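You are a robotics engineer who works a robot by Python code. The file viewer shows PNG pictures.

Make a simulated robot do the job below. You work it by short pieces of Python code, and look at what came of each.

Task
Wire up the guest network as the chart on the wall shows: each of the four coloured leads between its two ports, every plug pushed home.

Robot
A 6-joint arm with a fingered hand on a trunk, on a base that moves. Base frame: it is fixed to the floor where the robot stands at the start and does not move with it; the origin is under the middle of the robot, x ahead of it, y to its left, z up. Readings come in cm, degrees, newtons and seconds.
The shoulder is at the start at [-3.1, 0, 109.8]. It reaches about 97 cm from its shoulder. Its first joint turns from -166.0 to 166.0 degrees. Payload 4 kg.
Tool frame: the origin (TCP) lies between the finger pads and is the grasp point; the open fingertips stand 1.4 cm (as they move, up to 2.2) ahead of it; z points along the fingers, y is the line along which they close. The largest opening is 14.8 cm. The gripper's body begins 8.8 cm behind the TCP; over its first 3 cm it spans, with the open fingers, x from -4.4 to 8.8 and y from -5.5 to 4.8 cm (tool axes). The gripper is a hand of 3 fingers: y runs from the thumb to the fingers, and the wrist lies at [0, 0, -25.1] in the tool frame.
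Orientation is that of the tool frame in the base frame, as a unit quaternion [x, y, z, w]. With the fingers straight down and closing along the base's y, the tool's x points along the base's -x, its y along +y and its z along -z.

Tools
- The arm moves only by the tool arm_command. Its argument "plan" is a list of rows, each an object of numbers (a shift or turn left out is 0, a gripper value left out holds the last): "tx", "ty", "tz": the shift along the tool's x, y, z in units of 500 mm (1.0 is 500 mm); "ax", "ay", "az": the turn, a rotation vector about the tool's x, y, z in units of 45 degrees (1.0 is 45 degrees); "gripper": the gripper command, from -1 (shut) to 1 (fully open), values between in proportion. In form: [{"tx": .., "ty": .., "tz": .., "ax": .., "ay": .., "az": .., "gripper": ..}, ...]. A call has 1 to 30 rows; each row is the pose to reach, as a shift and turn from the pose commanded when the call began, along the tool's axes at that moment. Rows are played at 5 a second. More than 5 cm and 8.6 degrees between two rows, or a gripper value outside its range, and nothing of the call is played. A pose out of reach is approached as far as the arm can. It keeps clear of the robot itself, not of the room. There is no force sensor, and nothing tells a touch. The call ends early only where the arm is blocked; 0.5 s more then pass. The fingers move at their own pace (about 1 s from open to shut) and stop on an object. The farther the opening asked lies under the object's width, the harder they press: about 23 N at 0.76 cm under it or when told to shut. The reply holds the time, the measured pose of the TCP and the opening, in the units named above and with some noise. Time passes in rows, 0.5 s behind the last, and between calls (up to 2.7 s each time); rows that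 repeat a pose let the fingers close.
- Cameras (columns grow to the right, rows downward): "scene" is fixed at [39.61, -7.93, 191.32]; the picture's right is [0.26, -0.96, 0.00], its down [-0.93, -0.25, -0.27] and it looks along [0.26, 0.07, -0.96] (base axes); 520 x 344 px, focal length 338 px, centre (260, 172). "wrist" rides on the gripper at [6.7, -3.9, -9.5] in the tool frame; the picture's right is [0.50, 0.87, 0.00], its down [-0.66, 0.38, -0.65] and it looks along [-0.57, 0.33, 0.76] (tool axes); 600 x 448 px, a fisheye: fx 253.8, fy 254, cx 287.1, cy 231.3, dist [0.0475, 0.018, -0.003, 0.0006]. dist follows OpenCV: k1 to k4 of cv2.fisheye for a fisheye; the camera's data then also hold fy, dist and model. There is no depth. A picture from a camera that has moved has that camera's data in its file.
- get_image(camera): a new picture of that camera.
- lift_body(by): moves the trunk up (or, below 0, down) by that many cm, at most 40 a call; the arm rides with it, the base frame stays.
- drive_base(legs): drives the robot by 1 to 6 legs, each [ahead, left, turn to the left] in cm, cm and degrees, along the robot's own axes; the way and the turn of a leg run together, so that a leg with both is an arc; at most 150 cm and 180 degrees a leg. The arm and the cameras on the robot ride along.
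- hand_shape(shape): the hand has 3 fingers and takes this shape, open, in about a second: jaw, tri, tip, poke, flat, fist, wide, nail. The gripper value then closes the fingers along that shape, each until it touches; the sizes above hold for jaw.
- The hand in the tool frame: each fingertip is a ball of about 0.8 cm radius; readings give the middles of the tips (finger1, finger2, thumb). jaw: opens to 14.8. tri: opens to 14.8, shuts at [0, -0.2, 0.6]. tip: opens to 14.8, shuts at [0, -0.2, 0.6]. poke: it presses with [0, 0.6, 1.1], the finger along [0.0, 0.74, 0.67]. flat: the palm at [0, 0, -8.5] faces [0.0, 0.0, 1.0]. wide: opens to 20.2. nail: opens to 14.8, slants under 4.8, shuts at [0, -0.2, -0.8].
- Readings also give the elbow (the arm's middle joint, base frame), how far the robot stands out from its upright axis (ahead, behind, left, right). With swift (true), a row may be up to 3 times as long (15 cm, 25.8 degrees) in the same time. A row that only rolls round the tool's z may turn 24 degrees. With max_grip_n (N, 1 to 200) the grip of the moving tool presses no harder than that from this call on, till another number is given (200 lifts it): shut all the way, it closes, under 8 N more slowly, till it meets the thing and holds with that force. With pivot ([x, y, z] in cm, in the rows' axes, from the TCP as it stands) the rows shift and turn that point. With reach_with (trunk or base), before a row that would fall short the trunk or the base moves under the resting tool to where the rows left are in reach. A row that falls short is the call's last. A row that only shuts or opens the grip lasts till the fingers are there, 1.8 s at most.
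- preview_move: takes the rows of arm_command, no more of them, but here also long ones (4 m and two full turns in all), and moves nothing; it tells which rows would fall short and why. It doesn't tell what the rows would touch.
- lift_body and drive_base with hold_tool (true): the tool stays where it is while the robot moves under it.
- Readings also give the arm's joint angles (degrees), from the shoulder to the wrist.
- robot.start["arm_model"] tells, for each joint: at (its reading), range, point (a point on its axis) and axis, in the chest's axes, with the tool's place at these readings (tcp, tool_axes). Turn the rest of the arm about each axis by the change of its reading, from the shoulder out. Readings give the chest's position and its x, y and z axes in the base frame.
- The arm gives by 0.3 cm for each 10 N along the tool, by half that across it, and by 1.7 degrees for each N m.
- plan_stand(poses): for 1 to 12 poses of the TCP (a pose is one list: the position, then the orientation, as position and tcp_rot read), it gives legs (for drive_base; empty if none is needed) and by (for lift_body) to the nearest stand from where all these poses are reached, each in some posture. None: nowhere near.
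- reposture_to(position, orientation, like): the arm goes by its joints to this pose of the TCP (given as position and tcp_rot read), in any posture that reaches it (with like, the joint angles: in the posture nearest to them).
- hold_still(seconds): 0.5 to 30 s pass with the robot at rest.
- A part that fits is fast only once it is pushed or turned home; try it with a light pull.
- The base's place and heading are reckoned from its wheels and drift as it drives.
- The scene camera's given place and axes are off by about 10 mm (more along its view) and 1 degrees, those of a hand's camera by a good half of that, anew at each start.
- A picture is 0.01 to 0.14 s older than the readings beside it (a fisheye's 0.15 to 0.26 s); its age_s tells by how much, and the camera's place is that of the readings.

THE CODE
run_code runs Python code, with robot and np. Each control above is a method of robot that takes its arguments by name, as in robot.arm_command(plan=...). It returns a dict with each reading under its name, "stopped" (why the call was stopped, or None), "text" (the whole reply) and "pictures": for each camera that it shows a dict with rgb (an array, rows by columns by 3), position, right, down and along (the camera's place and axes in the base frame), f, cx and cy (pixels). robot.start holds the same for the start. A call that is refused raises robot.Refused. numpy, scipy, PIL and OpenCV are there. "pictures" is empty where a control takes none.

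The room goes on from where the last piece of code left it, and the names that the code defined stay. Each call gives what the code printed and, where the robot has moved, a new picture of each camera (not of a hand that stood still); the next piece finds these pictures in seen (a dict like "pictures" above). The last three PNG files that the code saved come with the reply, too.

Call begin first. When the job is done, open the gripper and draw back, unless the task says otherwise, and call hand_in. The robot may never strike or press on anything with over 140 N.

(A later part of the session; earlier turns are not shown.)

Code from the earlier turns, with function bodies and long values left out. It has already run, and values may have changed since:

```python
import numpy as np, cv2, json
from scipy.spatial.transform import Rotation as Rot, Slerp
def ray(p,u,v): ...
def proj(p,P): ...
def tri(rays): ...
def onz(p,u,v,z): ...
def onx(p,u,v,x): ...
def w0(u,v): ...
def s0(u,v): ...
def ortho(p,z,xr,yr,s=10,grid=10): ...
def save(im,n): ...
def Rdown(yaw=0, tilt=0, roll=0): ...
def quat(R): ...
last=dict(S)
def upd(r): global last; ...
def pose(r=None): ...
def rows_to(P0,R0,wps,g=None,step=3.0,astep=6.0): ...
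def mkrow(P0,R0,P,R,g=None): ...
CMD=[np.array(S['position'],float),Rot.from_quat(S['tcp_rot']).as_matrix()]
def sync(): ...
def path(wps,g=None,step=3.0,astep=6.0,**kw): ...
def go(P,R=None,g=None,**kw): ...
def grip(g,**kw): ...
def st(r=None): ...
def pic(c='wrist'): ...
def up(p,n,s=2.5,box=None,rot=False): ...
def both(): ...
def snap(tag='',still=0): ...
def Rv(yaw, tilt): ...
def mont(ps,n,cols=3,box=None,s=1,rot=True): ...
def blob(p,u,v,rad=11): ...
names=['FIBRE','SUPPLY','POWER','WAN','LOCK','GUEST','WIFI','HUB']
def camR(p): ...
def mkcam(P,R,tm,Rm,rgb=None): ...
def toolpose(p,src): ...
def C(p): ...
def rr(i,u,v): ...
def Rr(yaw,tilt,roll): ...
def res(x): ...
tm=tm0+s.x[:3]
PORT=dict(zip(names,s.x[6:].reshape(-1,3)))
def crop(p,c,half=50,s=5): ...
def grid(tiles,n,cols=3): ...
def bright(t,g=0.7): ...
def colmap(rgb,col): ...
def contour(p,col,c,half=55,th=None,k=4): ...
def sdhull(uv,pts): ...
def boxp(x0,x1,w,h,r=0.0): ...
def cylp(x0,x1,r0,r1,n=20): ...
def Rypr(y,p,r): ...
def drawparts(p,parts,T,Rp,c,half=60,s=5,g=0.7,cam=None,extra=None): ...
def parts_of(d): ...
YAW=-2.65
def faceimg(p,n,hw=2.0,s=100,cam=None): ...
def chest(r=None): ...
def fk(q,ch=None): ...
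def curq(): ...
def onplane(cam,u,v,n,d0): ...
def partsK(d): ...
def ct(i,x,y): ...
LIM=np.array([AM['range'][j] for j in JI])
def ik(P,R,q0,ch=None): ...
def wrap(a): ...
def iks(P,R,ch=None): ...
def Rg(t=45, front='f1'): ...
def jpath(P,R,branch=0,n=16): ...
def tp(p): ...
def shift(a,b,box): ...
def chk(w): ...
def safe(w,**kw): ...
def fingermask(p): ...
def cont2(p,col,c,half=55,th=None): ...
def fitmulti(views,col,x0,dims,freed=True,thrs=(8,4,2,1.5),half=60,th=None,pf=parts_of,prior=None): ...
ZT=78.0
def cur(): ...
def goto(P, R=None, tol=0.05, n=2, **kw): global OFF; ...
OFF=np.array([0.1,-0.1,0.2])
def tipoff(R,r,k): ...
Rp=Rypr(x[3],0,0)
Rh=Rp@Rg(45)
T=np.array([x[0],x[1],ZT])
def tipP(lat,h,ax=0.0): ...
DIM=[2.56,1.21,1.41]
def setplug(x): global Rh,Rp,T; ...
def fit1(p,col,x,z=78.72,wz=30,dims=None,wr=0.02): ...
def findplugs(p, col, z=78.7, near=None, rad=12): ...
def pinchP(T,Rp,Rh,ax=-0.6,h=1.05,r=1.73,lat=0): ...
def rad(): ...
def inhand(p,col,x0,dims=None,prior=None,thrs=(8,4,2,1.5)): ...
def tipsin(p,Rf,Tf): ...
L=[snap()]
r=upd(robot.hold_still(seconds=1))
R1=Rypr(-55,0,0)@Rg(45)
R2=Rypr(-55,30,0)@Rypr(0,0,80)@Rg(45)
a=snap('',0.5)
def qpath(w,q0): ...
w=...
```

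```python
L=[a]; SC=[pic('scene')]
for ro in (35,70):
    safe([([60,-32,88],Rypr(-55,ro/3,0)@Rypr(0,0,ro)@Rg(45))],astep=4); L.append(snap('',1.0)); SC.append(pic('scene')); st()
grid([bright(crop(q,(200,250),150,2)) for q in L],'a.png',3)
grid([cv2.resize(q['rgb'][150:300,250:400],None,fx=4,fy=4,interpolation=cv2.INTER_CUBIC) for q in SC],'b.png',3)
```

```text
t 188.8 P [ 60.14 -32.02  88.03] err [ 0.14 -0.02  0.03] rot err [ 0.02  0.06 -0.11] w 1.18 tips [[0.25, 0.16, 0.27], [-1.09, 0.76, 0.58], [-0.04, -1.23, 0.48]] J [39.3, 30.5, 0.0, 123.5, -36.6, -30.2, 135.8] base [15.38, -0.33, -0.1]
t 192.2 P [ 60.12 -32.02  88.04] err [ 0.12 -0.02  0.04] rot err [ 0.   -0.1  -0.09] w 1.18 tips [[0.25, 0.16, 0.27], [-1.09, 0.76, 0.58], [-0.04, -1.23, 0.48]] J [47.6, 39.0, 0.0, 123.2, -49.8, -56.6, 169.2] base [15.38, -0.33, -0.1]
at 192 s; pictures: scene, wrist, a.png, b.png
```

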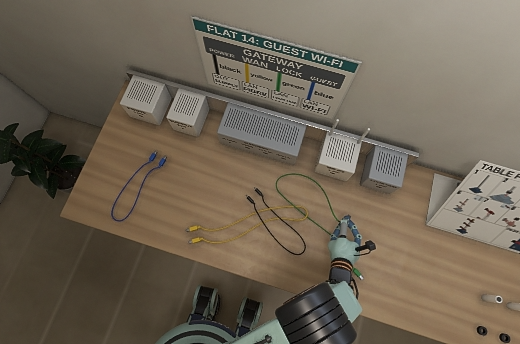

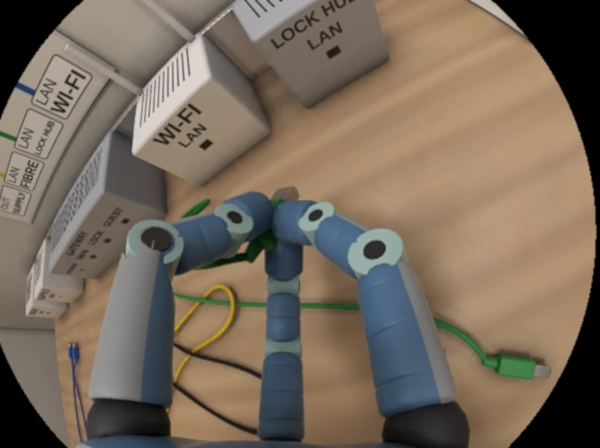

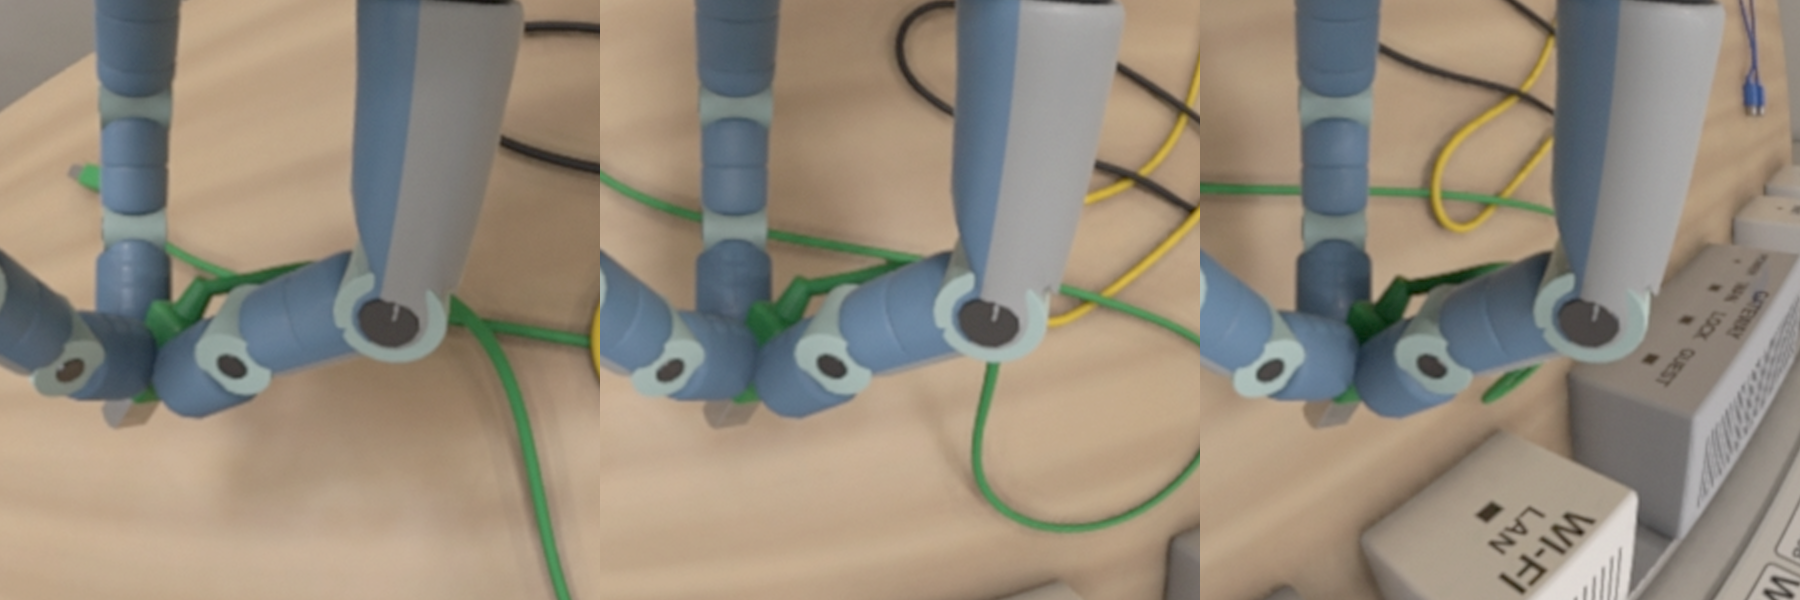

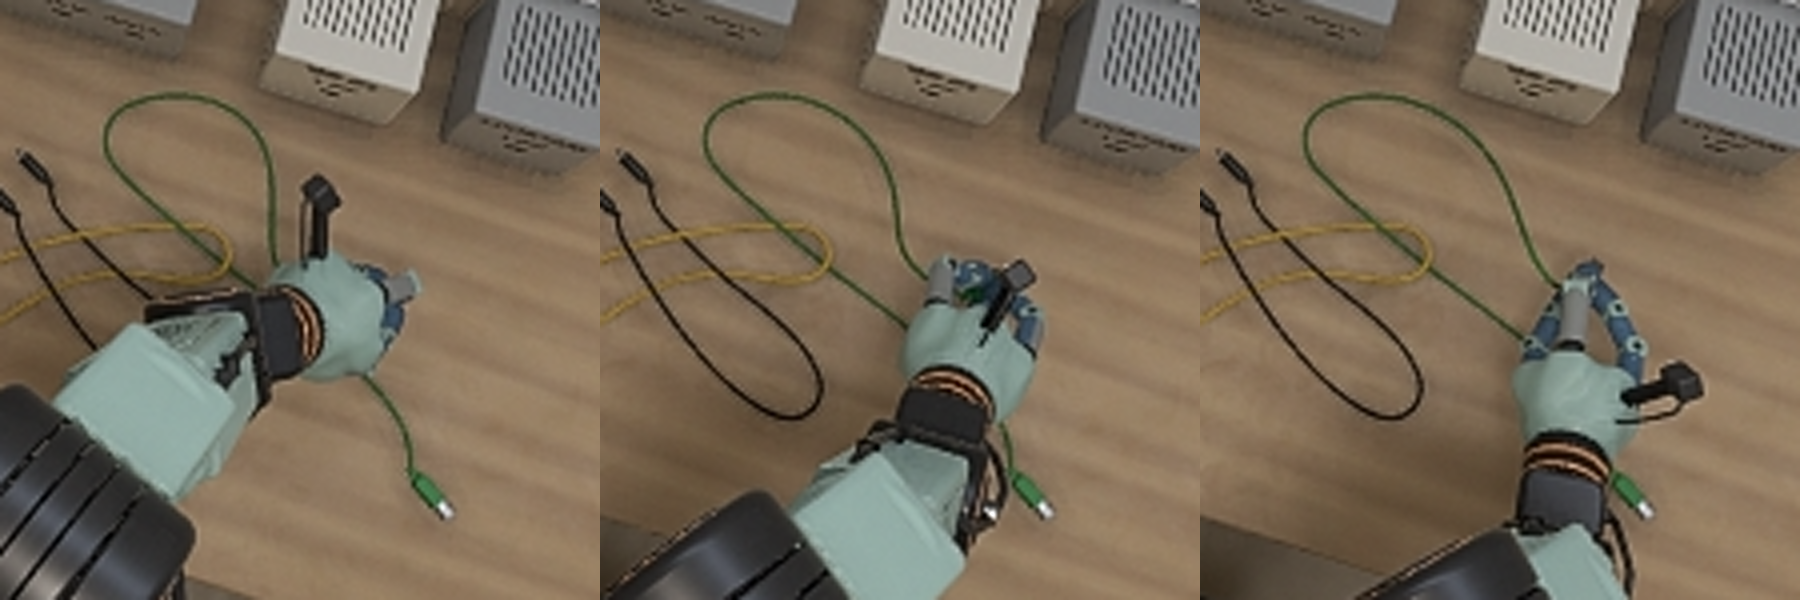

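```python
safe([([60,-32,88],Rypr(-55,0,0)@Rg(45))],astep=5)
def Gm(t=55,psi=20,rho=0,front='th'): return Rypr(psi,0,0)@Rypr(0,0,rho)@Rg(t,front)
RI=Rypr(YAW,0,-90)
G=Gm(); print('tool z at insertion',(RI@G)[:,2],'camera',RI@G@tm)
def show(n,P,R,ch=None):
    print(n,' | '.join(f"{np.round(q).astype(int)} {'ok' if ok and e<0.01 else 'NO'}" for q,e,ok in iks(P,R,ch)))
for n in names: show(n,PORT[n]-[2,0,0],RI@G)
for n,P,y in[('blue',(67,35,79.5),-12),('yellow',(46,15,79.5),117),('green',(50,-40,79.5),-125),('g-55',(60,-32,79.5),-55),('g0',(60,-32,79.5),0),('b0',(60,-10,79.5),0),('y0',(60,20,79.5),0),('y60',(60,20,79.5),60)]:
    show(n,P,Rypr(y,0,0)@G)
```

```text
tool z at insertion [ 0.74 -0.61 -0.28] camera [-2.18  8.31  8.38]
FIBRE [-50  93  12  98 -78   9] NO | [ -50   93   12  -82   78 -171] NO
SUPPLY [-42  74  56  91 -76  33] ok | [ -42   74   56  -89   76 -147] ok
POWER [-29  60  90  74 -71  55] ok | [ -29   60   90 -106   71 -125] ok
WAN [-23  58  97  67 -69  60] ok | [ -23   58   97 -113   69 -120] ok
LOCK [-16  56 102  59 -69  65] ok | [ -16   56  102 -121   69 -115] ok
GUEST [ -9  55 106  51 -68  69] ok | [  -9   55  106 -129   68 -111] ok
WIFI [ 12  55 106  29 -64  75] ok | [  12   55  106 -151   64 -105] ok
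HUB [ 29  59  95  10 -55  79] ok | [  29   59   95 -170   55 -101] NO
blue [-42  52 105  44 -46 161] ok | [ -42   52  105 -136   46  -19] ok
yellow [  -1   51  102 -142  -69 -166] ok | [ -1  51 102  38  69  14] ok
green [ 24  51 104  94 -51 159] ok | [ 24  51 104 -86  51 -21] ok
g-55 [  31   47  125    1  -54 -174] NO | [  31   47  125 -179   54    6] NO
g0 [  52   54  103  -83  -58 -158] ok | [ 52  54 103  97  58  22] ok
b0 [ 29  47 131 -48 -62 179] NO | [ 29  47 131 132  62  -1] ok
y0 [-23  46 134   5 -64 177] NO | [ -23   46  134 -175   64   -3] NO
y60 [   0   48  111  -88  -54 -166] ok | [  0  48 111  92  54  14] ok
at 196 s; pictures: scene, wrist
```

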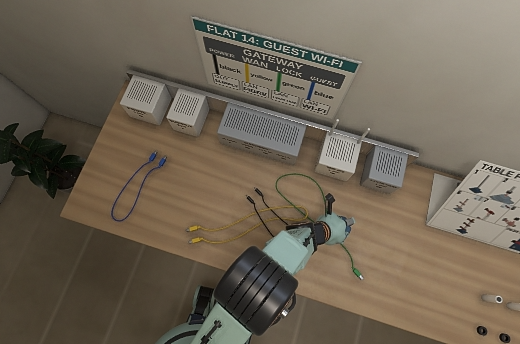

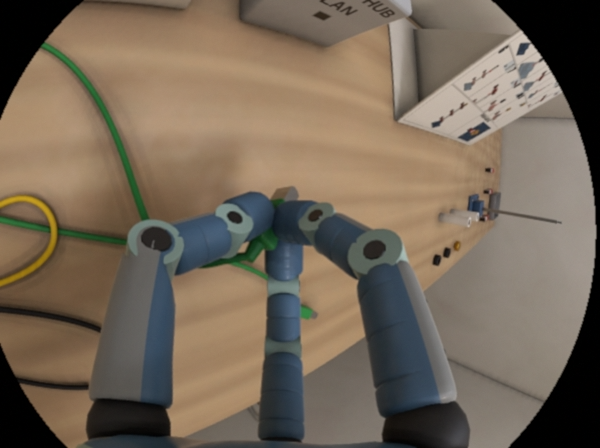

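```python
setplug([56,-36,0,-108]); Rh=Rp@Rg(60)
safe([([57,-34,87],Rypr(-80,0,0)@Rg(50)),(pinchP(T,Rp,Rh,h=4,r=1.35)-OFF,Rh)],step=1.5,astep=5)
a=goto(pinchP(T,Rp,Rh,h=1.9,r=1.35),Rh,step=0.5,n=1); L=[a]
for g in(-0.93,-0.89):
    r=grip(g,max_grip_n=200); L.append(snap('',0.5)); print(g,last['grip_width'],rad(),last['fingertips'])
grid([bright(crop(q,(280,225),60,5)) for q in L],'a.png',3)
```

```text
-0.93 1.2 [0.26 1.33 1.23] [[0.24, 0.1, 0.41], [-1.09, 0.76, 0.58], [0.06, -1.23, 0.44]]
-0.89 1.28 [0.37 1.33 1.34] [[0.34, 0.14, 0.34], [-1.09, 0.76, 0.58], [-0.03, -1.34, 0.42]]
at 202 s; pictures: scene, wrist, a.png
```

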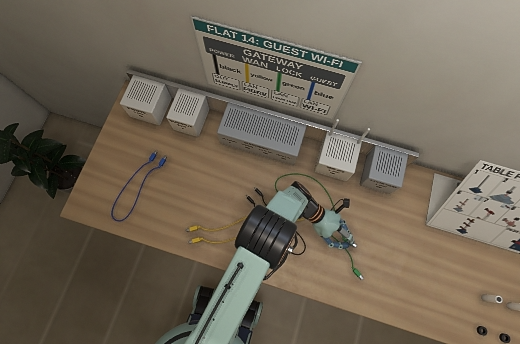

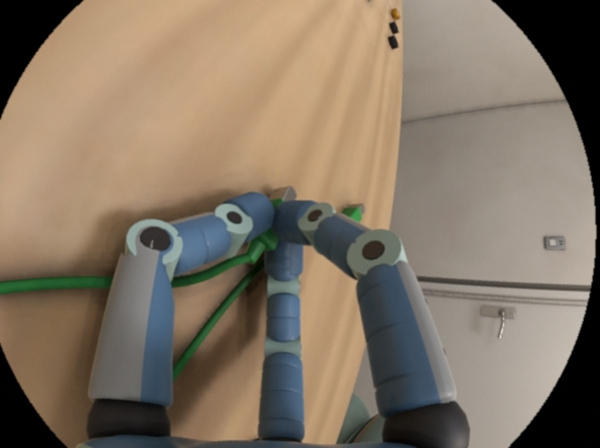

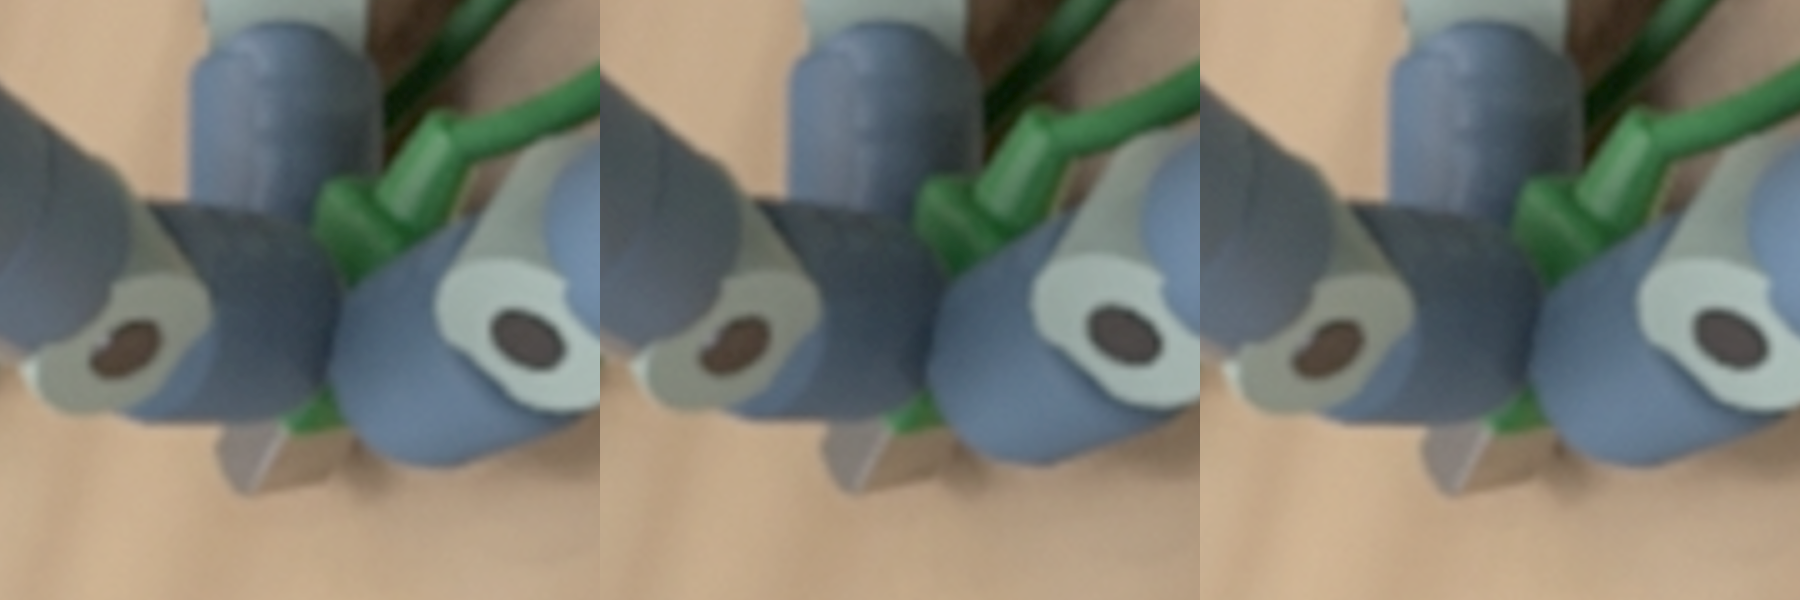

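```python
go(CMD[0]-[0,0,0.2]); L=[]
for g in(-0.87,-0.85,-0.83,-0.81,-0.78,-0.6):
    r=grip(g); L.append(snap('',0.5)); print(g,last['grip_width'],rad(),last['fingertips'])
grid([bright(crop(q,(280,225),60,5)) for q in L],'a.png',3)
```

```text
-0.87 1.21 [0.29 1.39 1.53] [[0.24, 0.17, 0.29], [-1.21, 0.69, 0.59], [0.05, -1.53, 0.54]]
-0.85 1.2 [0.29 1.5  1.56] [[0.24, 0.17, 0.29], [-1.35, 0.65, 0.43], [-0.05, -1.56, 0.49]]
-0.83 1.26 [0.29 1.56 1.5 ] [[0.24, 0.17, 0.29], [-1.34, 0.79, 0.56], [-0.06, -1.5, 0.61]]
-0.81 1.26 [0.29 1.53 1.54] [[0.24, 0.17, 0.29], [-1.25, 0.89, 0.57], [-0.03, -1.54, 0.63]]
-0.78 1.65 [0.65 1.73 1.71] [[0.55, 0.35, 0.24], [-1.55, 0.77, 0.58], [0.0, -1.71, 0.53]]
-0.6 2.96 [2.21 2.23 2.31] [[1.92, 1.09, 0.57], [-1.93, 1.11, 0.58], [0.05, -2.31, 0.59]]
at 210 s; pictures: scene, wrist, a.png
```

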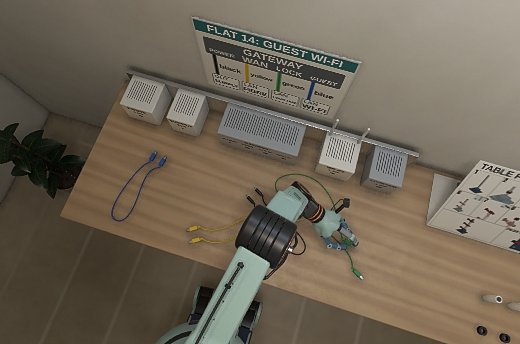

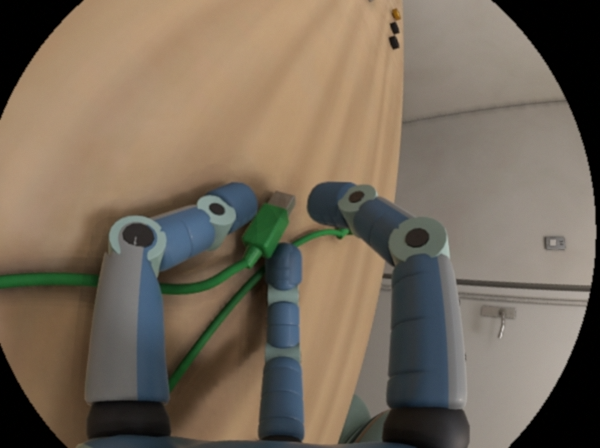

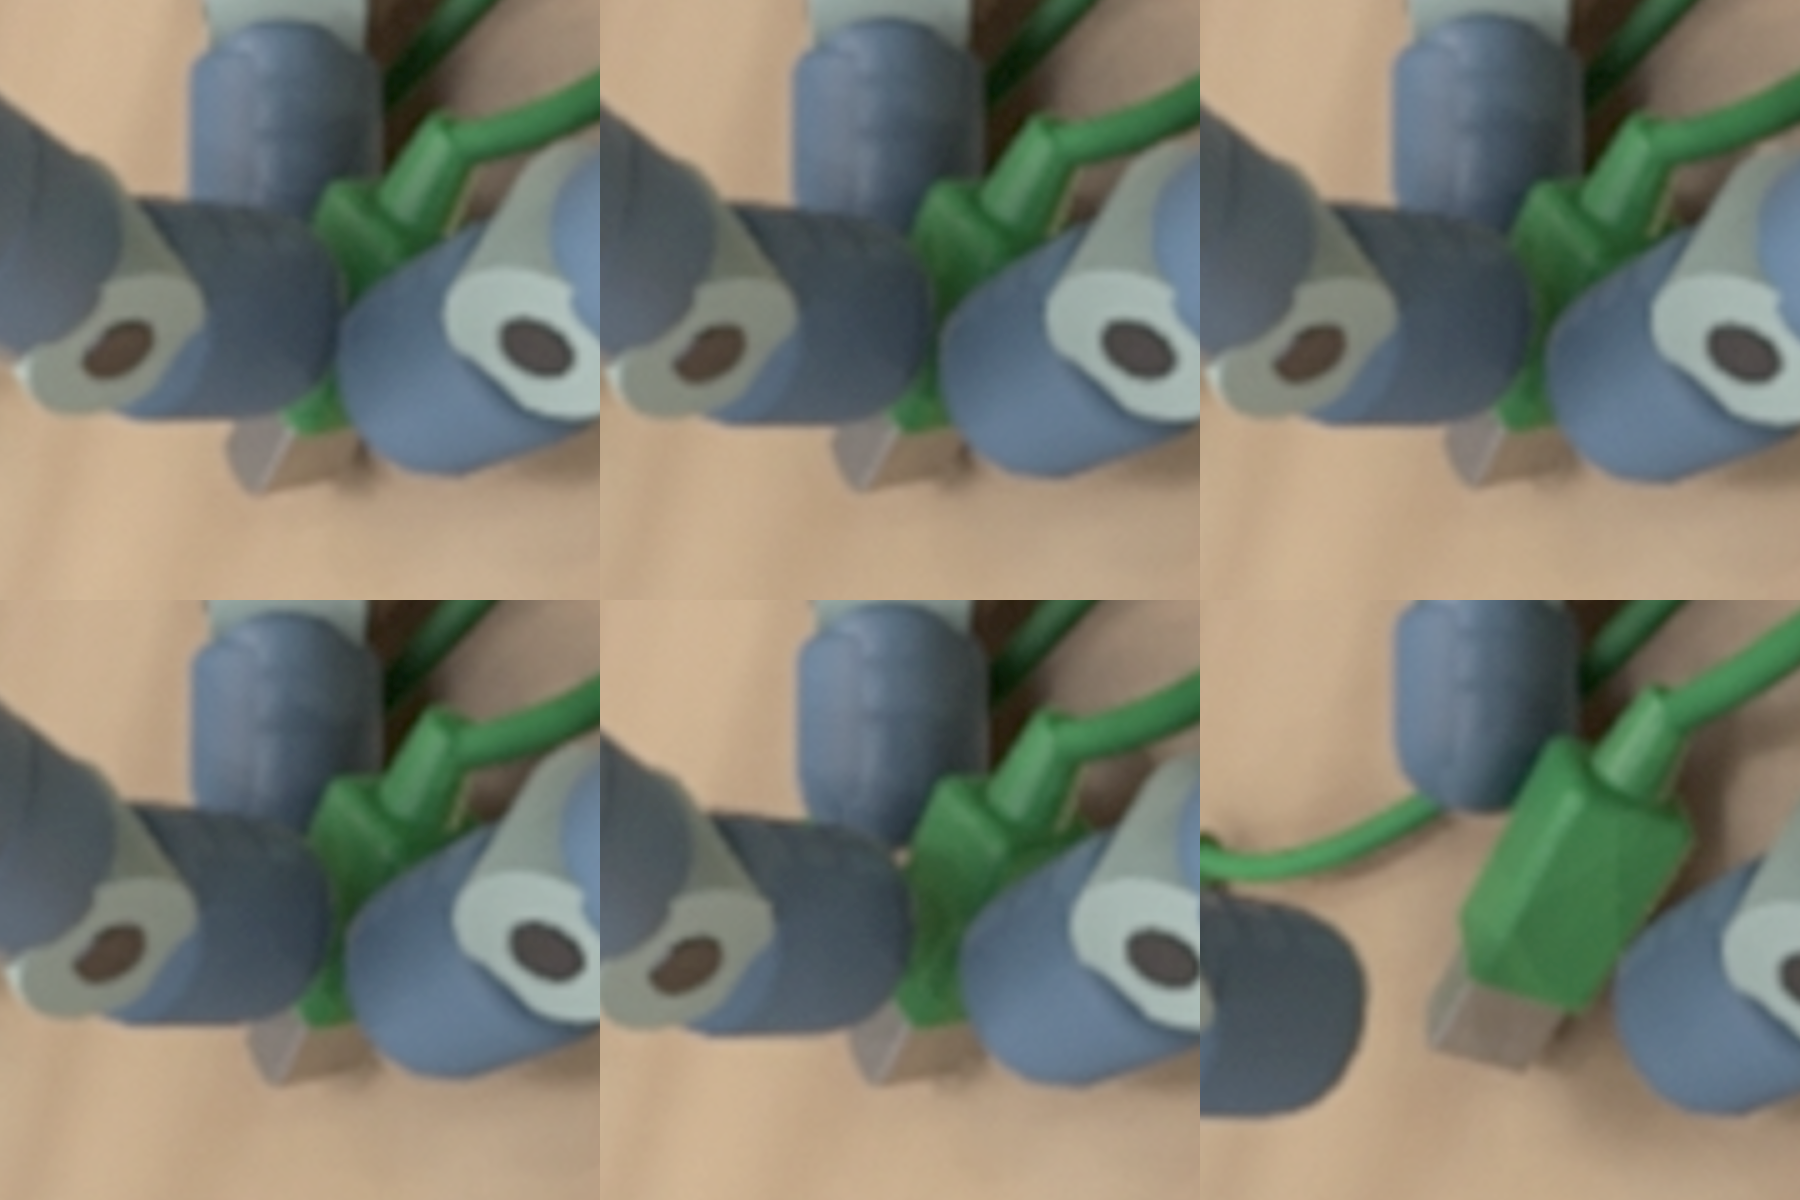

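```python
grip(-0.3); go(CMD[0]+[0,0,5],step=1); a=snap('',0.5)
setplug([56,-36,0,-108]); G=Gm(60,17)
print(iks(CMD[0],Rp@G))
Rmid=CMD[1]@Rot.from_euler('z',60,degrees=True).as_matrix()
safe([(CMD[0]+[0,0,3],CMD[1]),(CMD[0]+[0,0,3],Rmid),(CMD[0]+[0,0,3],Rp@G)],astep=8); st(); b=snap('',0.5)
safe([(T+[0,0,5],Rp@G)],step=1); st(); c=snap('',0.5)
for q in(a,b,c): print(findplugs(q,'green'))
xx,e,CT=fitmulti([a,b,c],'green',[*findplugs(a,'green',near=T,rad=4)[0][0],-108,0,0],DIM,freed=False,prior=[0,0,0,0,0.02,0.02,1000,1000,1000]); print(xx,e)
NOSE=boxp(1.28,2.48,0.8,1.17)
grid([drawparts(q,parts_of(DIM)+[NOSE],xx[:3],Rypr(*xx[3:6]),proj(C(q),xx[:3]),60,5) for q in(a,b,c)],'a.png',3)
```

```text
[(array([ 16.03,  43.96, 109.59,  86.65, -54.7 , 159.43]), np.float64(1.4210854715202004e-14), True), (array([ 16.03,  43.96, 109.59, -93.35,  54.7 , -20.57]), np.float64(1.4210854715202004e-14), True)]
t 216.9 P [ 56.08 -35.25  88.47] err [-0.05 -0.17  0.06] rot err [-0.    0.04 -0.08] w 5.28 tips [[2.81, 1.7, 0.64], [-3.01, 1.79, 0.58], [0.01, -3.41, 0.66]] J [16.4, 39.7, 0.0, 110.7, 88.6, -54.4, 155.6] base [15.38, -0.33, -0.1]
t 219.0 P [ 56.02 -36.06  83.06] err [ 0.02 -0.06  0.06] rot err [-0.    0.1   0.02] w 5.28 tips [[2.81, 1.7, 0.64], [-3.01, 1.79, 0.58], [0.01, -3.41, 0.66]] J [17.2, 47.5, 0.0, 107.7, 84.6, -54.3, 161.2] base [15.38, -0.33, -0.1]
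[(array([ 46.64, -40.06,  78.7 ]), np.float64(54.395824289682466), 122), (array([ 55.6 , -35.29,  78.7 ]), np.float64(62.23187122670357), 315)]
[(array([ 46.83, -40.05,  78.7 ]), np.float64(65.26087494631638), 256)]
[(array([ 46.83, -40.  ,  78.7 ]), np.float64(65.89347429274002), 612), (array([ 56.15, -35.51,  78.7 ]), np.float64(77.16057306720816), 600)]
[  55.9   -35.56   79.   -106.24   -0.64   27.32    2.56    1.21    1.41] 0.43411405515267365
at 219 s; pictures: scene, wrist, a.png
```

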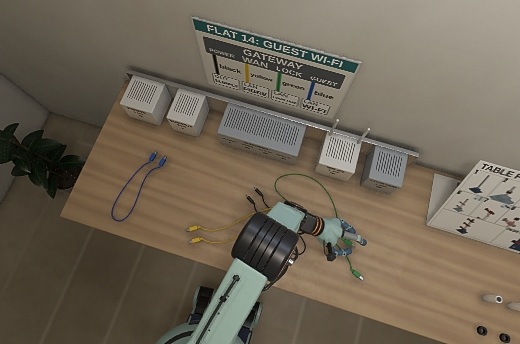

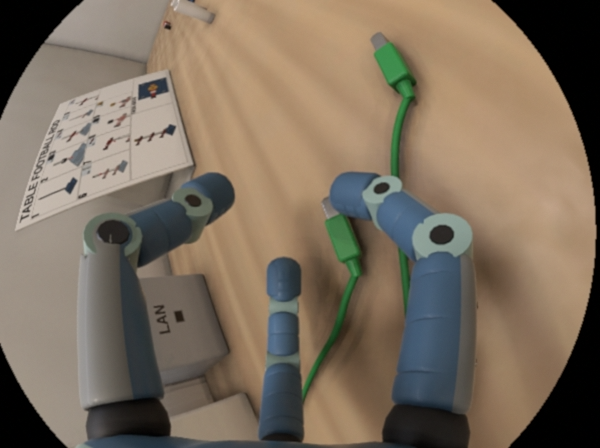

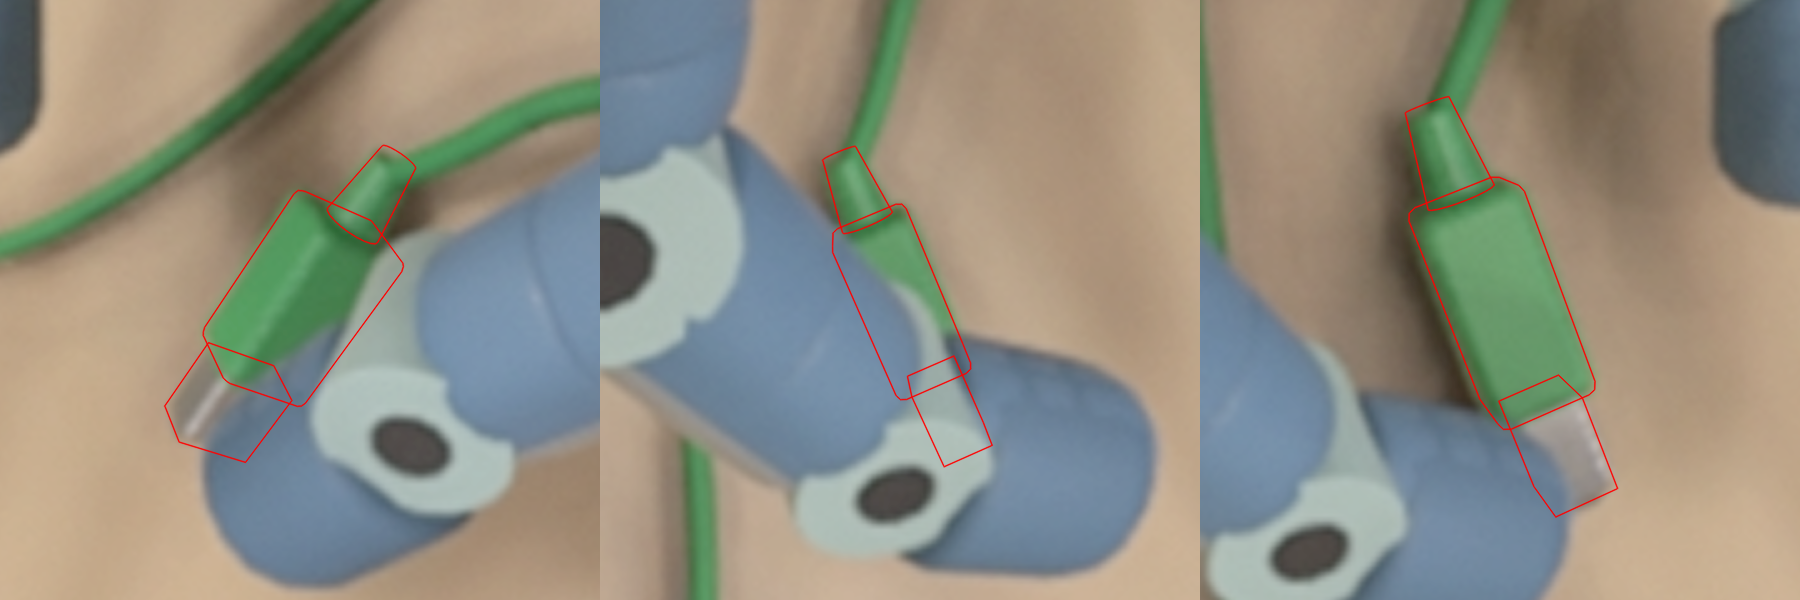

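```python
def pinchP(T,Rp,Rh,ax=-0.55,h=1.05,r=1.4,lat=0,ks=(0,1)):
    mid=(tipoff(Rh,r,ks[0])+tipoff(Rh,r,ks[1]))/2
    return T+Rp@np.array([ax,lat,h])-mid
def setplug(x,G_=None):
    global T,Rp,Rh
    Rp=Rypr(x[3],0,0); Rh=Rp@(G if G_ is None else G_); T=np.array([x[0],x[1],ZT])
setplug(xx); grip(-0.5)
p=goto(pinchP(T,Rp,Rh,h=3.2),Rh,n=1,step=1)
a=goto(pinchP(T,Rp,Rh,h=1.65),Rh,n=1,step=0.4)
x2,e,_=fitmulti([p,a],'green',xx[:6],DIM,freed=False,prior=[0,0,20,0,0.1,0.1,1000,1000,1000]); print(x2,e, Rp.T@(x2[:3]-T)); print(tipsin(a,Rp,T))
grid([drawparts(q,parts_of(DIM)+[NOSE],x2[:3],Rypr(*x2[3:6]),np.array([285,220]),70,5) for q in(p,a)],'a.png',2)
```

```text
[ 55.88 -35.47  79.05 -98.75   3.59  14.09   2.56   1.21   1.41] 0.5779208964738842 [-0.08 -0.04  1.05]
[[-0.29 -2.26  1.17]
 [-1.46  2.07  1.13]
 [ 1.1   0.47  4.48]]
at 224 s; pictures: scene, wrist, a.png
```

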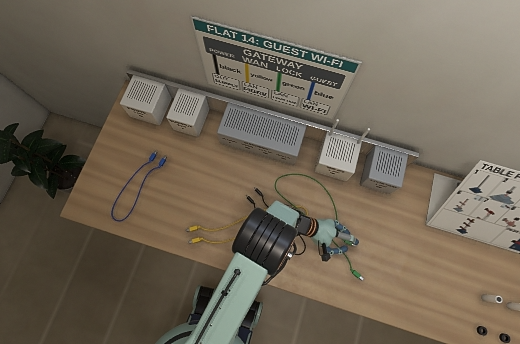

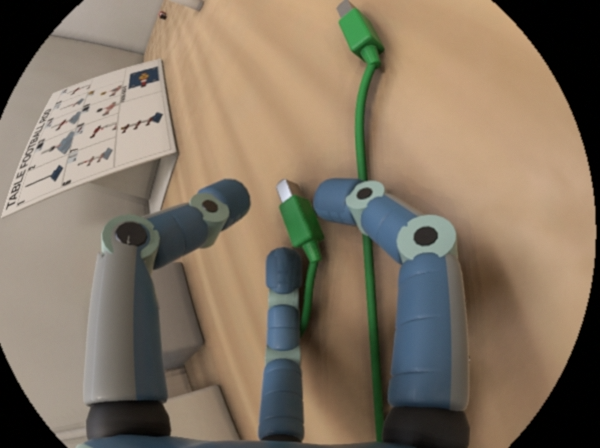

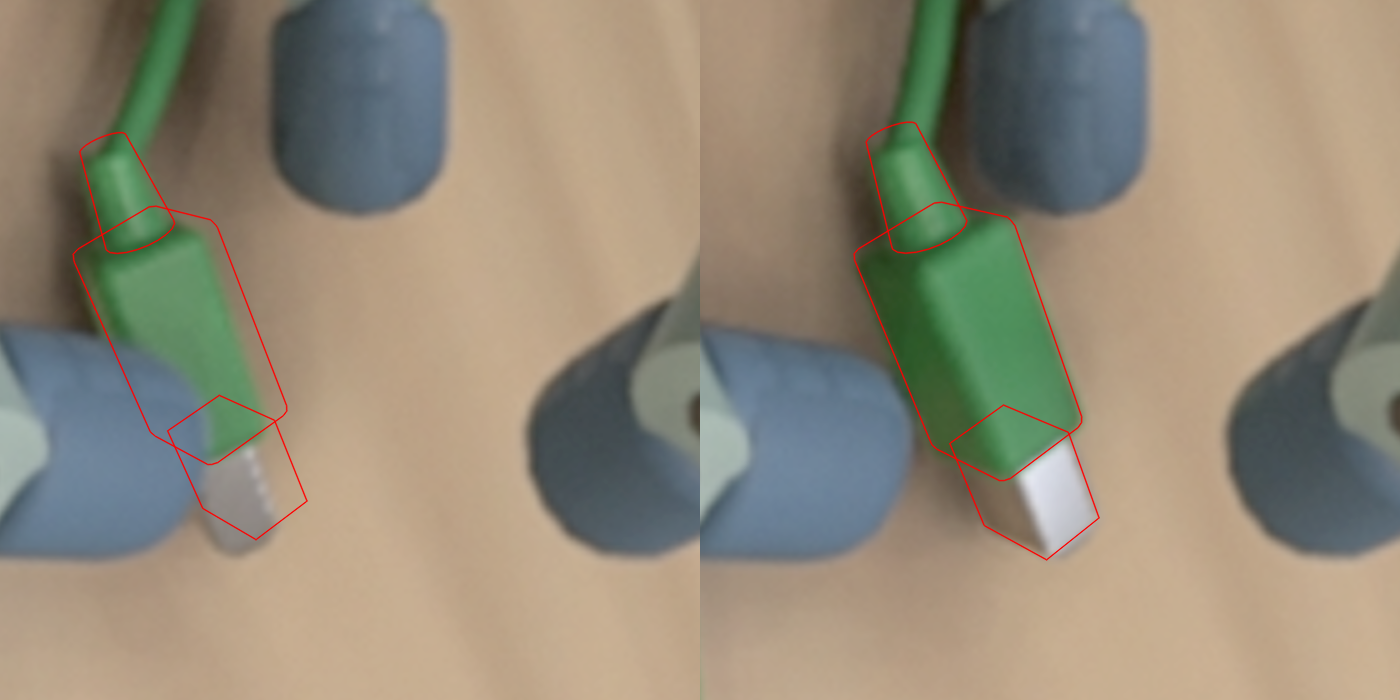

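```python
go(CMD[0]+[0,0,4],step=1)
G2=Gm(60,-17,0,'f1'); RI2=Rypr(YAW,0,90)
print('tool z at insertion',(RI2@G2)[:,2],'camera',RI2@G2@tm)
for n in names: show(n,PORT[n]-[2,0,0],RI2@G2)
for n,P,y in[('blue',(67,35,79.5),-12),('yellow',(46,15,79.5),117),('green',(50,-40,79.5),-125),('g-55',(60,-32,79.5),-55),('g0',(60,-32,79.5),0),('b0',(60,-10,79.5),0),('y0',(60,20,79.5),0),('y60',(60,20,79.5),60)]:
    show(n,P,Rypr(y,0,0)@G2)
print('kink down')
for n in names: show(n,PORT[n]-[2,0,0],RI@G)
```

```text
tool z at insertion [ 0.85  0.46 -0.25] camera [-3.87 -7.99  8.07]
FIBRE [-35  64  82  10 -50 149] ok | [ -35   64   82 -170   50  -31] NO
SUPPLY [-20  57 102  -8 -62 157] ok | [-20  57 102 172  62 -23] NO
POWER [  0  55 110 -30 -70 162] ok | [  0  55 110 150  70 -18] ok
WAN [  8  55 109 -38 -71 164] ok | [  8  55 109 142  71 -16] ok
LOCK [ 16  56 107 -47 -71 167] ok | [ 16  56 107 133  71 -13] ok
GUEST [ 23  57 103 -55 -71 171] ok | [ 23  57 103 125  71  -9] ok
WIFI [  40   64   83  -75  -72 -174] NO | [ 40  64  83 105  72   6] ok
HUB [  51   81   44  -89  -77 -150] ok | [51 81 44 91 77 30] ok
blue [-50  64  78  94 -65  23] ok | [ -50   64   78  -86   65 -157] ok
yellow [   9   49  121 -109  -62   61] ok | [   9   49  121   71   62 -119] ok
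green [ 25  65  69 131 -79  25] ok | [  25   65   69  -49   79 -155] ok
g-55 [ 14  51 113  62 -54  53] ok | [  14   51  113 -118   54 -127] ok
g0 [ 41  51 123 -26 -63  66] ok | [  41   51  123  154   63 -114] ok
b0 [  7  50 139   9 -77  64] ok | [   7   50  139 -171   77 -116] NO
y0 [-42  51 121  60 -65  56] ok | [ -42   51  121 -120   65 -124] ok
y60 [ -9  49 131 -31 -66  54] ok | [  -9   49  131  149   66 -126] ok
kink down
FIBRE [-50  94  12  94 -75  12] NO | [ -50   94   12  -86   75 -168] NO
SUPPLY [-42  71  64  84 -74  42] ok | [ -42   71   64  -96   74 -138] ok
POWER [-28  60  94  66 -71  62] ok | [ -28   60   94 -114   71 -118] ok
WAN [-22  58 101  59 -71  68] ok | [ -22   58  101 -121   71 -112] ok
LOCK [-15  56 106  51 -71  72] ok | [ -15   56  106 -129   71 -108] ok
GUEST [ -7  55 109  42 -71  75] ok | [  -7   55  109 -138   71 -105] ok
WIFI [ 14  56 108  20 -67  81] ok | [  14   56  108 -160   67  -99] ok
HUB [ 32  60  95   1 -58  86] ok | [  32   60   95 -179   58  -94] NO
at 225 s; pictures: scene, wrist
```

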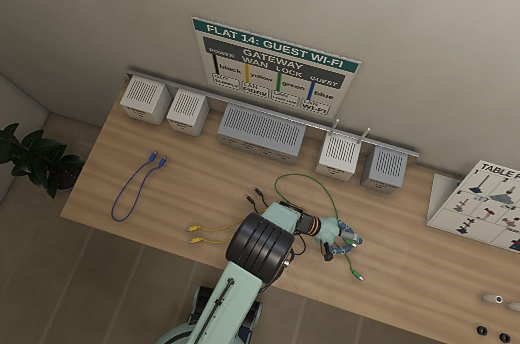

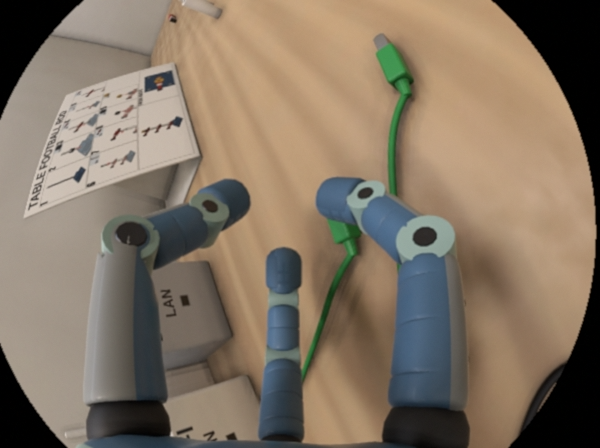

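```python
G=Gm(57,18); setplug([55.9,-35.5,0,-99])
p=goto(pinchP(T,Rp,Rh,h=3.0,lat=-0.6),Rh,n=0,step=1)
x2,e,_=fitmulti([p],'green',[55.9,-35.5,78.9,-103,0,20],DIM,freed=False,prior=[0,0,10,0,0.3,0.05,1000,1000,1000]); print(x2,e)
a=goto(pinchP(T,Rp,Rh,h=1.65),Rh,n=1,step=0.4)
x3,e,_=fitmulti([a],'green',[55.9,-35.5,78.85,-99,0,10],DIM,freed=False,prior=[0,0,10,0,0.3,0.05,1000,1000,1000]); print(x3,e, Rp.T@(x3[:3]-T)); print(tipsin(a,Rp,T))
grid([drawparts(q,parts_of(DIM)+[NOSE],x[:3],Rypr(*x[3:6]),np.array([285,220]),70,5) for q,x in((p,x2),(a,x3))],'a.png',2)
```

```text
CHK FAIL [ 16.91  45.17 113.51  69.03 -52.17 166.  ] [ 18.14  45.62 116.08  76.61 -50.47 170.21] 50.46793349384655
Traceback (most recent call last):
  File "code41", line 3, in <module>
    p=goto(pinchP(T,Rp,Rh,h=3.0,lat=-0.6),Rh,n=0,step=1)
  File "code22", line 10, in goto
    r=safe([(P-OFF,R)],**kw)
  File "code20", line 12, in safe
    assert chk(w)
           ~~~^^^
AssertionError
at 225 s; pictures: none, as the robot has not moved
```

```python
go(CMD[0]+[0,0,6],step=2)
c0,Rc0=chest()
for dy in(-10,-15,-20):
    ch=(c0+[0,dy,0],Rc0); print(dy)
    show('g',(55.9,-35.5,79.5),Rypr(-99,0,0)@G,ch); show('g2',(47,-40,79.5),Rypr(-122,0,0)@G,ch)
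    for n in('HUB','WIFI','GUEST','LOCK'): show(n,PORT[n]-[2,0,0],RI@G,ch)
r=upd(robot.drive_base(legs=[[0,-15,0]])); print(r['text']); sync()
```

```text
-10
g [  6  48 117  79 -55 173] NO | [   6   48  117 -101   55   -7] ok
g2 [ 13  48 117  96 -55 172] NO | [ 13  48 117 -84  55  -8] ok
HUB [ 20  56 105  17 -64  80] ok | [  20   56  105 -163   64 -100] ok
WIFI [  1  55 109  38 -69  76] ok | [   1   55  109 -142   69 -104] ok
GUEST [-20  57 102  60 -71  67] ok | [ -20   57  102 -120   71 -113] ok
LOCK [-26  59  96  68 -71  62] ok | [ -26   59   96 -112   71 -118] ok
-15
g [ -1  48 118  85 -56 174] NO | [ -1  48 118 -95  56  -6] ok
g2 [  6  48 118 101 -57 174] NO | [  6  48 118 -79  57  -6] ok
HUB [ 14  55 108  23 -67  79] ok | [  14   55  108 -157   67 -101] ok
WIFI [ -6  55 109  44 -70  74] ok | [  -6   55  109 -136   70 -106] ok
GUEST [-25  58  98  66 -71  63] ok | [ -25   58   98 -114   71 -117] ok
LOCK [-31  61  90  73 -72  57] ok | [ -31   61   90 -107   72 -123] ok
-20
g [ -7  48 117  92 -58 173] NO | [ -7  48 117 -88  58  -7] ok
g2 [ -1  48 119 108 -58 175] NO | [ -1  48 119 -72  58  -5] ok
HUB [  8  55 110  29 -69  78] ok | [   8   55  110 -151   69 -102] ok
WIFI [-12  55 107  51 -71  72] ok | [ -12   55  107 -129   71 -108] ok
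GUEST [-30  60  92  72 -72  59] ok | [ -30   60   92 -108   72 -121] ok
LOCK [-35  64  83  78 -73  52] ok | [ -35   64   83 -102   73 -128] ok
t: 228.4
position: [56.11, -49.97, 90.33]
tcp_rot: [-0.004, 0.866, -0.5, 0.001]
grip_width: 3.58
shape: jaw
fingertips: [[2.26, 1.35, 0.58], [-2.25, 1.27, 0.61], [0.03, -2.62, 0.66]]
joint angles: [16.2, 36.7, 0.0, 112.6, 88.1, -53.9, 154.2]
elbow: [40.25, -22.73, 133.36]
trunk travel left (down, up): [-25.0, 6.7]
robot x, y, heading: [15.43, -15.26, 0.0]
stands out: [47.3, 29.3, 35.4, 37.6]
chest position: [9.22, -15.19, 110.33]
chest axes: [[0.988, -0.0043, -0.1542], [0.0043, 1.0, -0.0004], [0.1542, -0.0003, 0.988]]
at 228 s; pictures: scene, wrist
```

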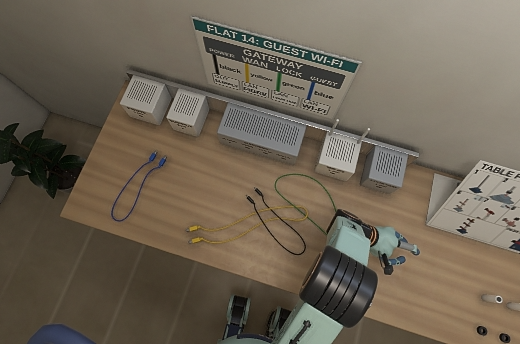

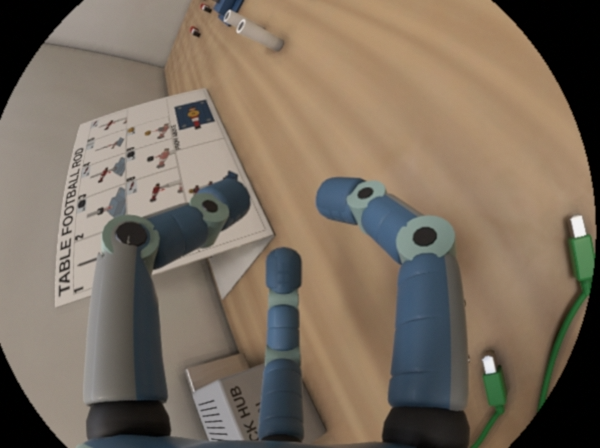

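```python
safe([([58,-42,102],CMD[1])],step=3); st()
q0=curq(); q1=q0*[1,1,1,1,-1,1]+[0,0,0,-180,0,-180]
pts=np.array([fk(q0+(q1-q0)*a)[0] for a in np.linspace(0,1,13)]); print(pts)
```

```text
t 229.9 P [ 57.86 -42.07 102.21] err [-0.14 -0.07  0.21] rot err [ 0.1  -0.06 -0.1 ] w 3.58 tips [[2.31, 1.38, 0.6], [-2.25, 1.27, 0.61], [0.03, -2.62, 0.66]] J [6.3, 21.6, 0.0, 112.9, 104.9, -61.7, 137.6] base [15.43, -15.3, 0.0]
[[ 58.03 -42.13 102.09]
 [ 65.   -41.17 102.47]
 [ 70.73 -38.12 102.34]
 [ 74.55 -33.74 101.43]
 [ 76.09 -29.01  99.66]
 [ 75.37 -24.95  97.23]
 [ 72.76 -22.46  94.55]
 [ 68.95 -22.08  92.2 ]
 [ 64.78 -23.93  90.79]
 [ 61.06 -27.68  90.86]
 [ 58.5  -32.63  92.76]
 [ 57.47 -37.79  96.57]
 [ 58.03 -42.13 102.1 ]]
at 230 s; pictures: scene, wrist
```

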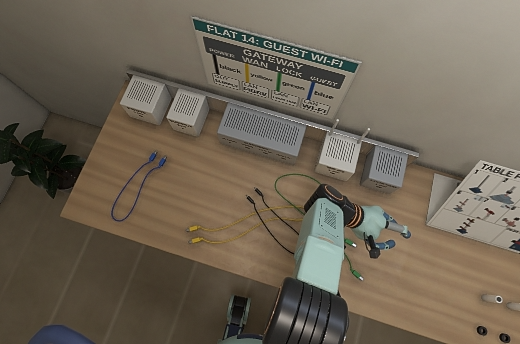

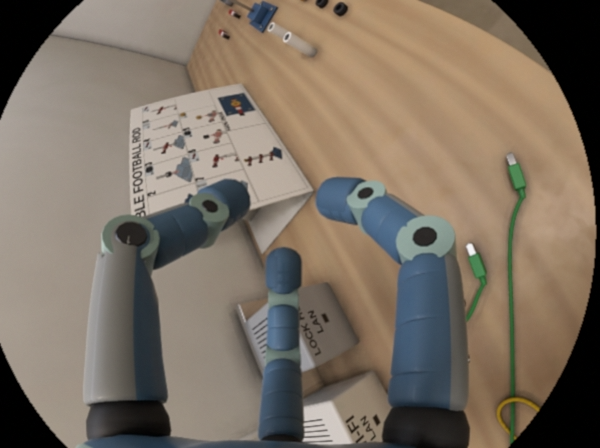

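```python
def jfollow(q1,n=30,astep=6):
    q0=curq(); Pa,Ra=fk(q0); dP=CMD[0]-Pa; w=[]
    for a in np.linspace(0,1,n+1)[1:]:
        p,r=fk(q0+(q1-q0)*a); w.append((p+dP*(1-a),Rot.from_matrix(r).as_matrix()))
    return path(w,step=3,astep=astep)
safe([([55,-42,106],CMD[1])],step=3)
q0=curq(); q1=q0*[1,1,1,1,-1,1]+[0,0,0,-180,0,-180]; print(q0,q1)
r=jfollow(q1); st()
```

```text
[  7.   13.7 117.6 106.1 -62.  134.1] [  7.   13.7 117.6 -73.9  62.  -45.9]
t 247.9 P [ 55.13 -42.6  106.22] err [ 0.1  -0.38 -0.01] rot err [-0.08  0.1  -0.17] w 3.58 tips [[2.31, 1.38, 0.6], [-2.25, 1.27, 0.61], [0.03, -2.62, 0.66]] J [7.3, 14.1, 0.0, 117.0, -73.8, 62.0, -46.2] base [15.43, -15.31, 0.0]
at 248 s; pictures: scene, wrist
```

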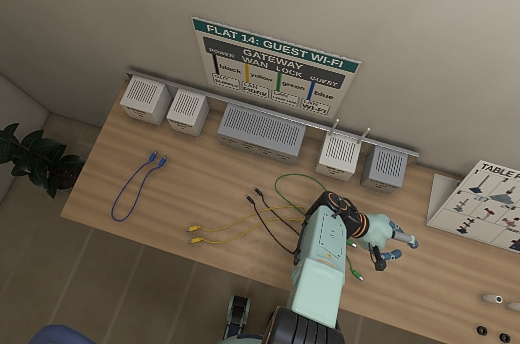

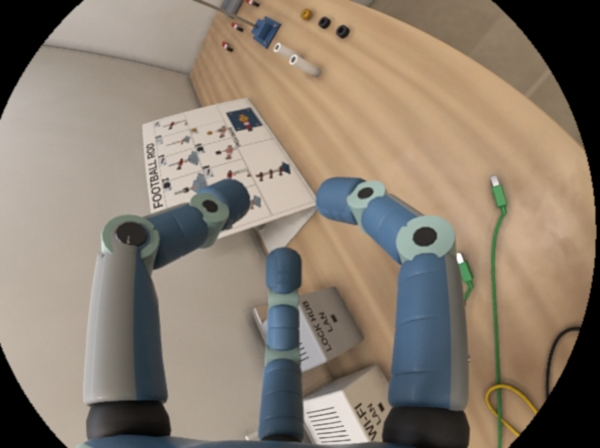

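```python
FX=Rypr(YAW,0,0)   # face frame: x into the box, y left, z up
def tcp_for_plug(Pc,Rpl,Gh,pin=np.array([-0.55,0,0.4])):
    R=Rpl@Gh; return Pc+Rpl@pin-R@np.array([0,0.7,0.55]),R
grip(-0.83)
P,R=tcp_for_plug(PORT['HUB']-FX@[7,0,0],RI,G); print(P)
w=[([58,-40,98],Rypr(-70,0,-20)@G),([62,-40,94],Rypr(-35,0,-55)@G),(P+[0,0,6],R)]
safe(w,step=3,astep=6); st(); L=[snap('dry',0.5)]
for dz in(3,1.5,0.8,0):
    go(P+[0,0,dz]-OFF,step=0.7); L.append(snap('dry',0.5)); Pt,Rt=tp(L[-1]); print(dz,Pt-CMD[0],np.degrees(Rot.from_matrix(Rt@CMD[1].T).as_rotvec()),last['joint angles'])
mont([L[0],L[2],L[4]],'a.png',3,rot=False)
for q in L: print(proj(C(q),PORT['HUB']))
```

```text
[ 68.35 -39.74  82.73]
t 254.9 P [ 68.64 -39.89  88.82] err [ 0.29 -0.15  0.09] rot err [ 0.01 -0.06 -0.29] w 1.21 tips [[1.19, 0.68, 0.63], [-1.33, 0.71, 0.64], [0.05, -1.38, 0.59]] J [14.1, 44.1, 0.0, 123.2, -157.0, 70.5, -99.6] base [15.43, -15.31, 0.0]
3 [ 0.15 -0.08  0.15] [ 0.02 -0.22 -0.26] [13.8, 49.3, 0.0, 120.9, -157.2, 73.1, -98.3]
1.5 [ 0.11 -0.23  0.19] [ 0.07 -0.18 -0.24] [13.8, 51.8, 0.0, 119.5, -157.2, 74.2, -97.8]
0.8 [ 0.24 -0.27  0.17] [ 0.04 -0.2  -0.26] [13.8, 52.8, 0.0, 119.0, -157.3, 74.6, -97.7]
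0 [ 0.11 -0.19  0.12] [ 0.11 -0.17 -0.26] [13.8, 54.0, 0.0, 118.3, -157.3, 75.1, -97.4]
[216.1  176.01]
[238.74 149.27]
[247.78 135.03]
[253.75 129.33]
[261.7  119.23]
at 261 s; pictures: scene, wrist, a.png
```

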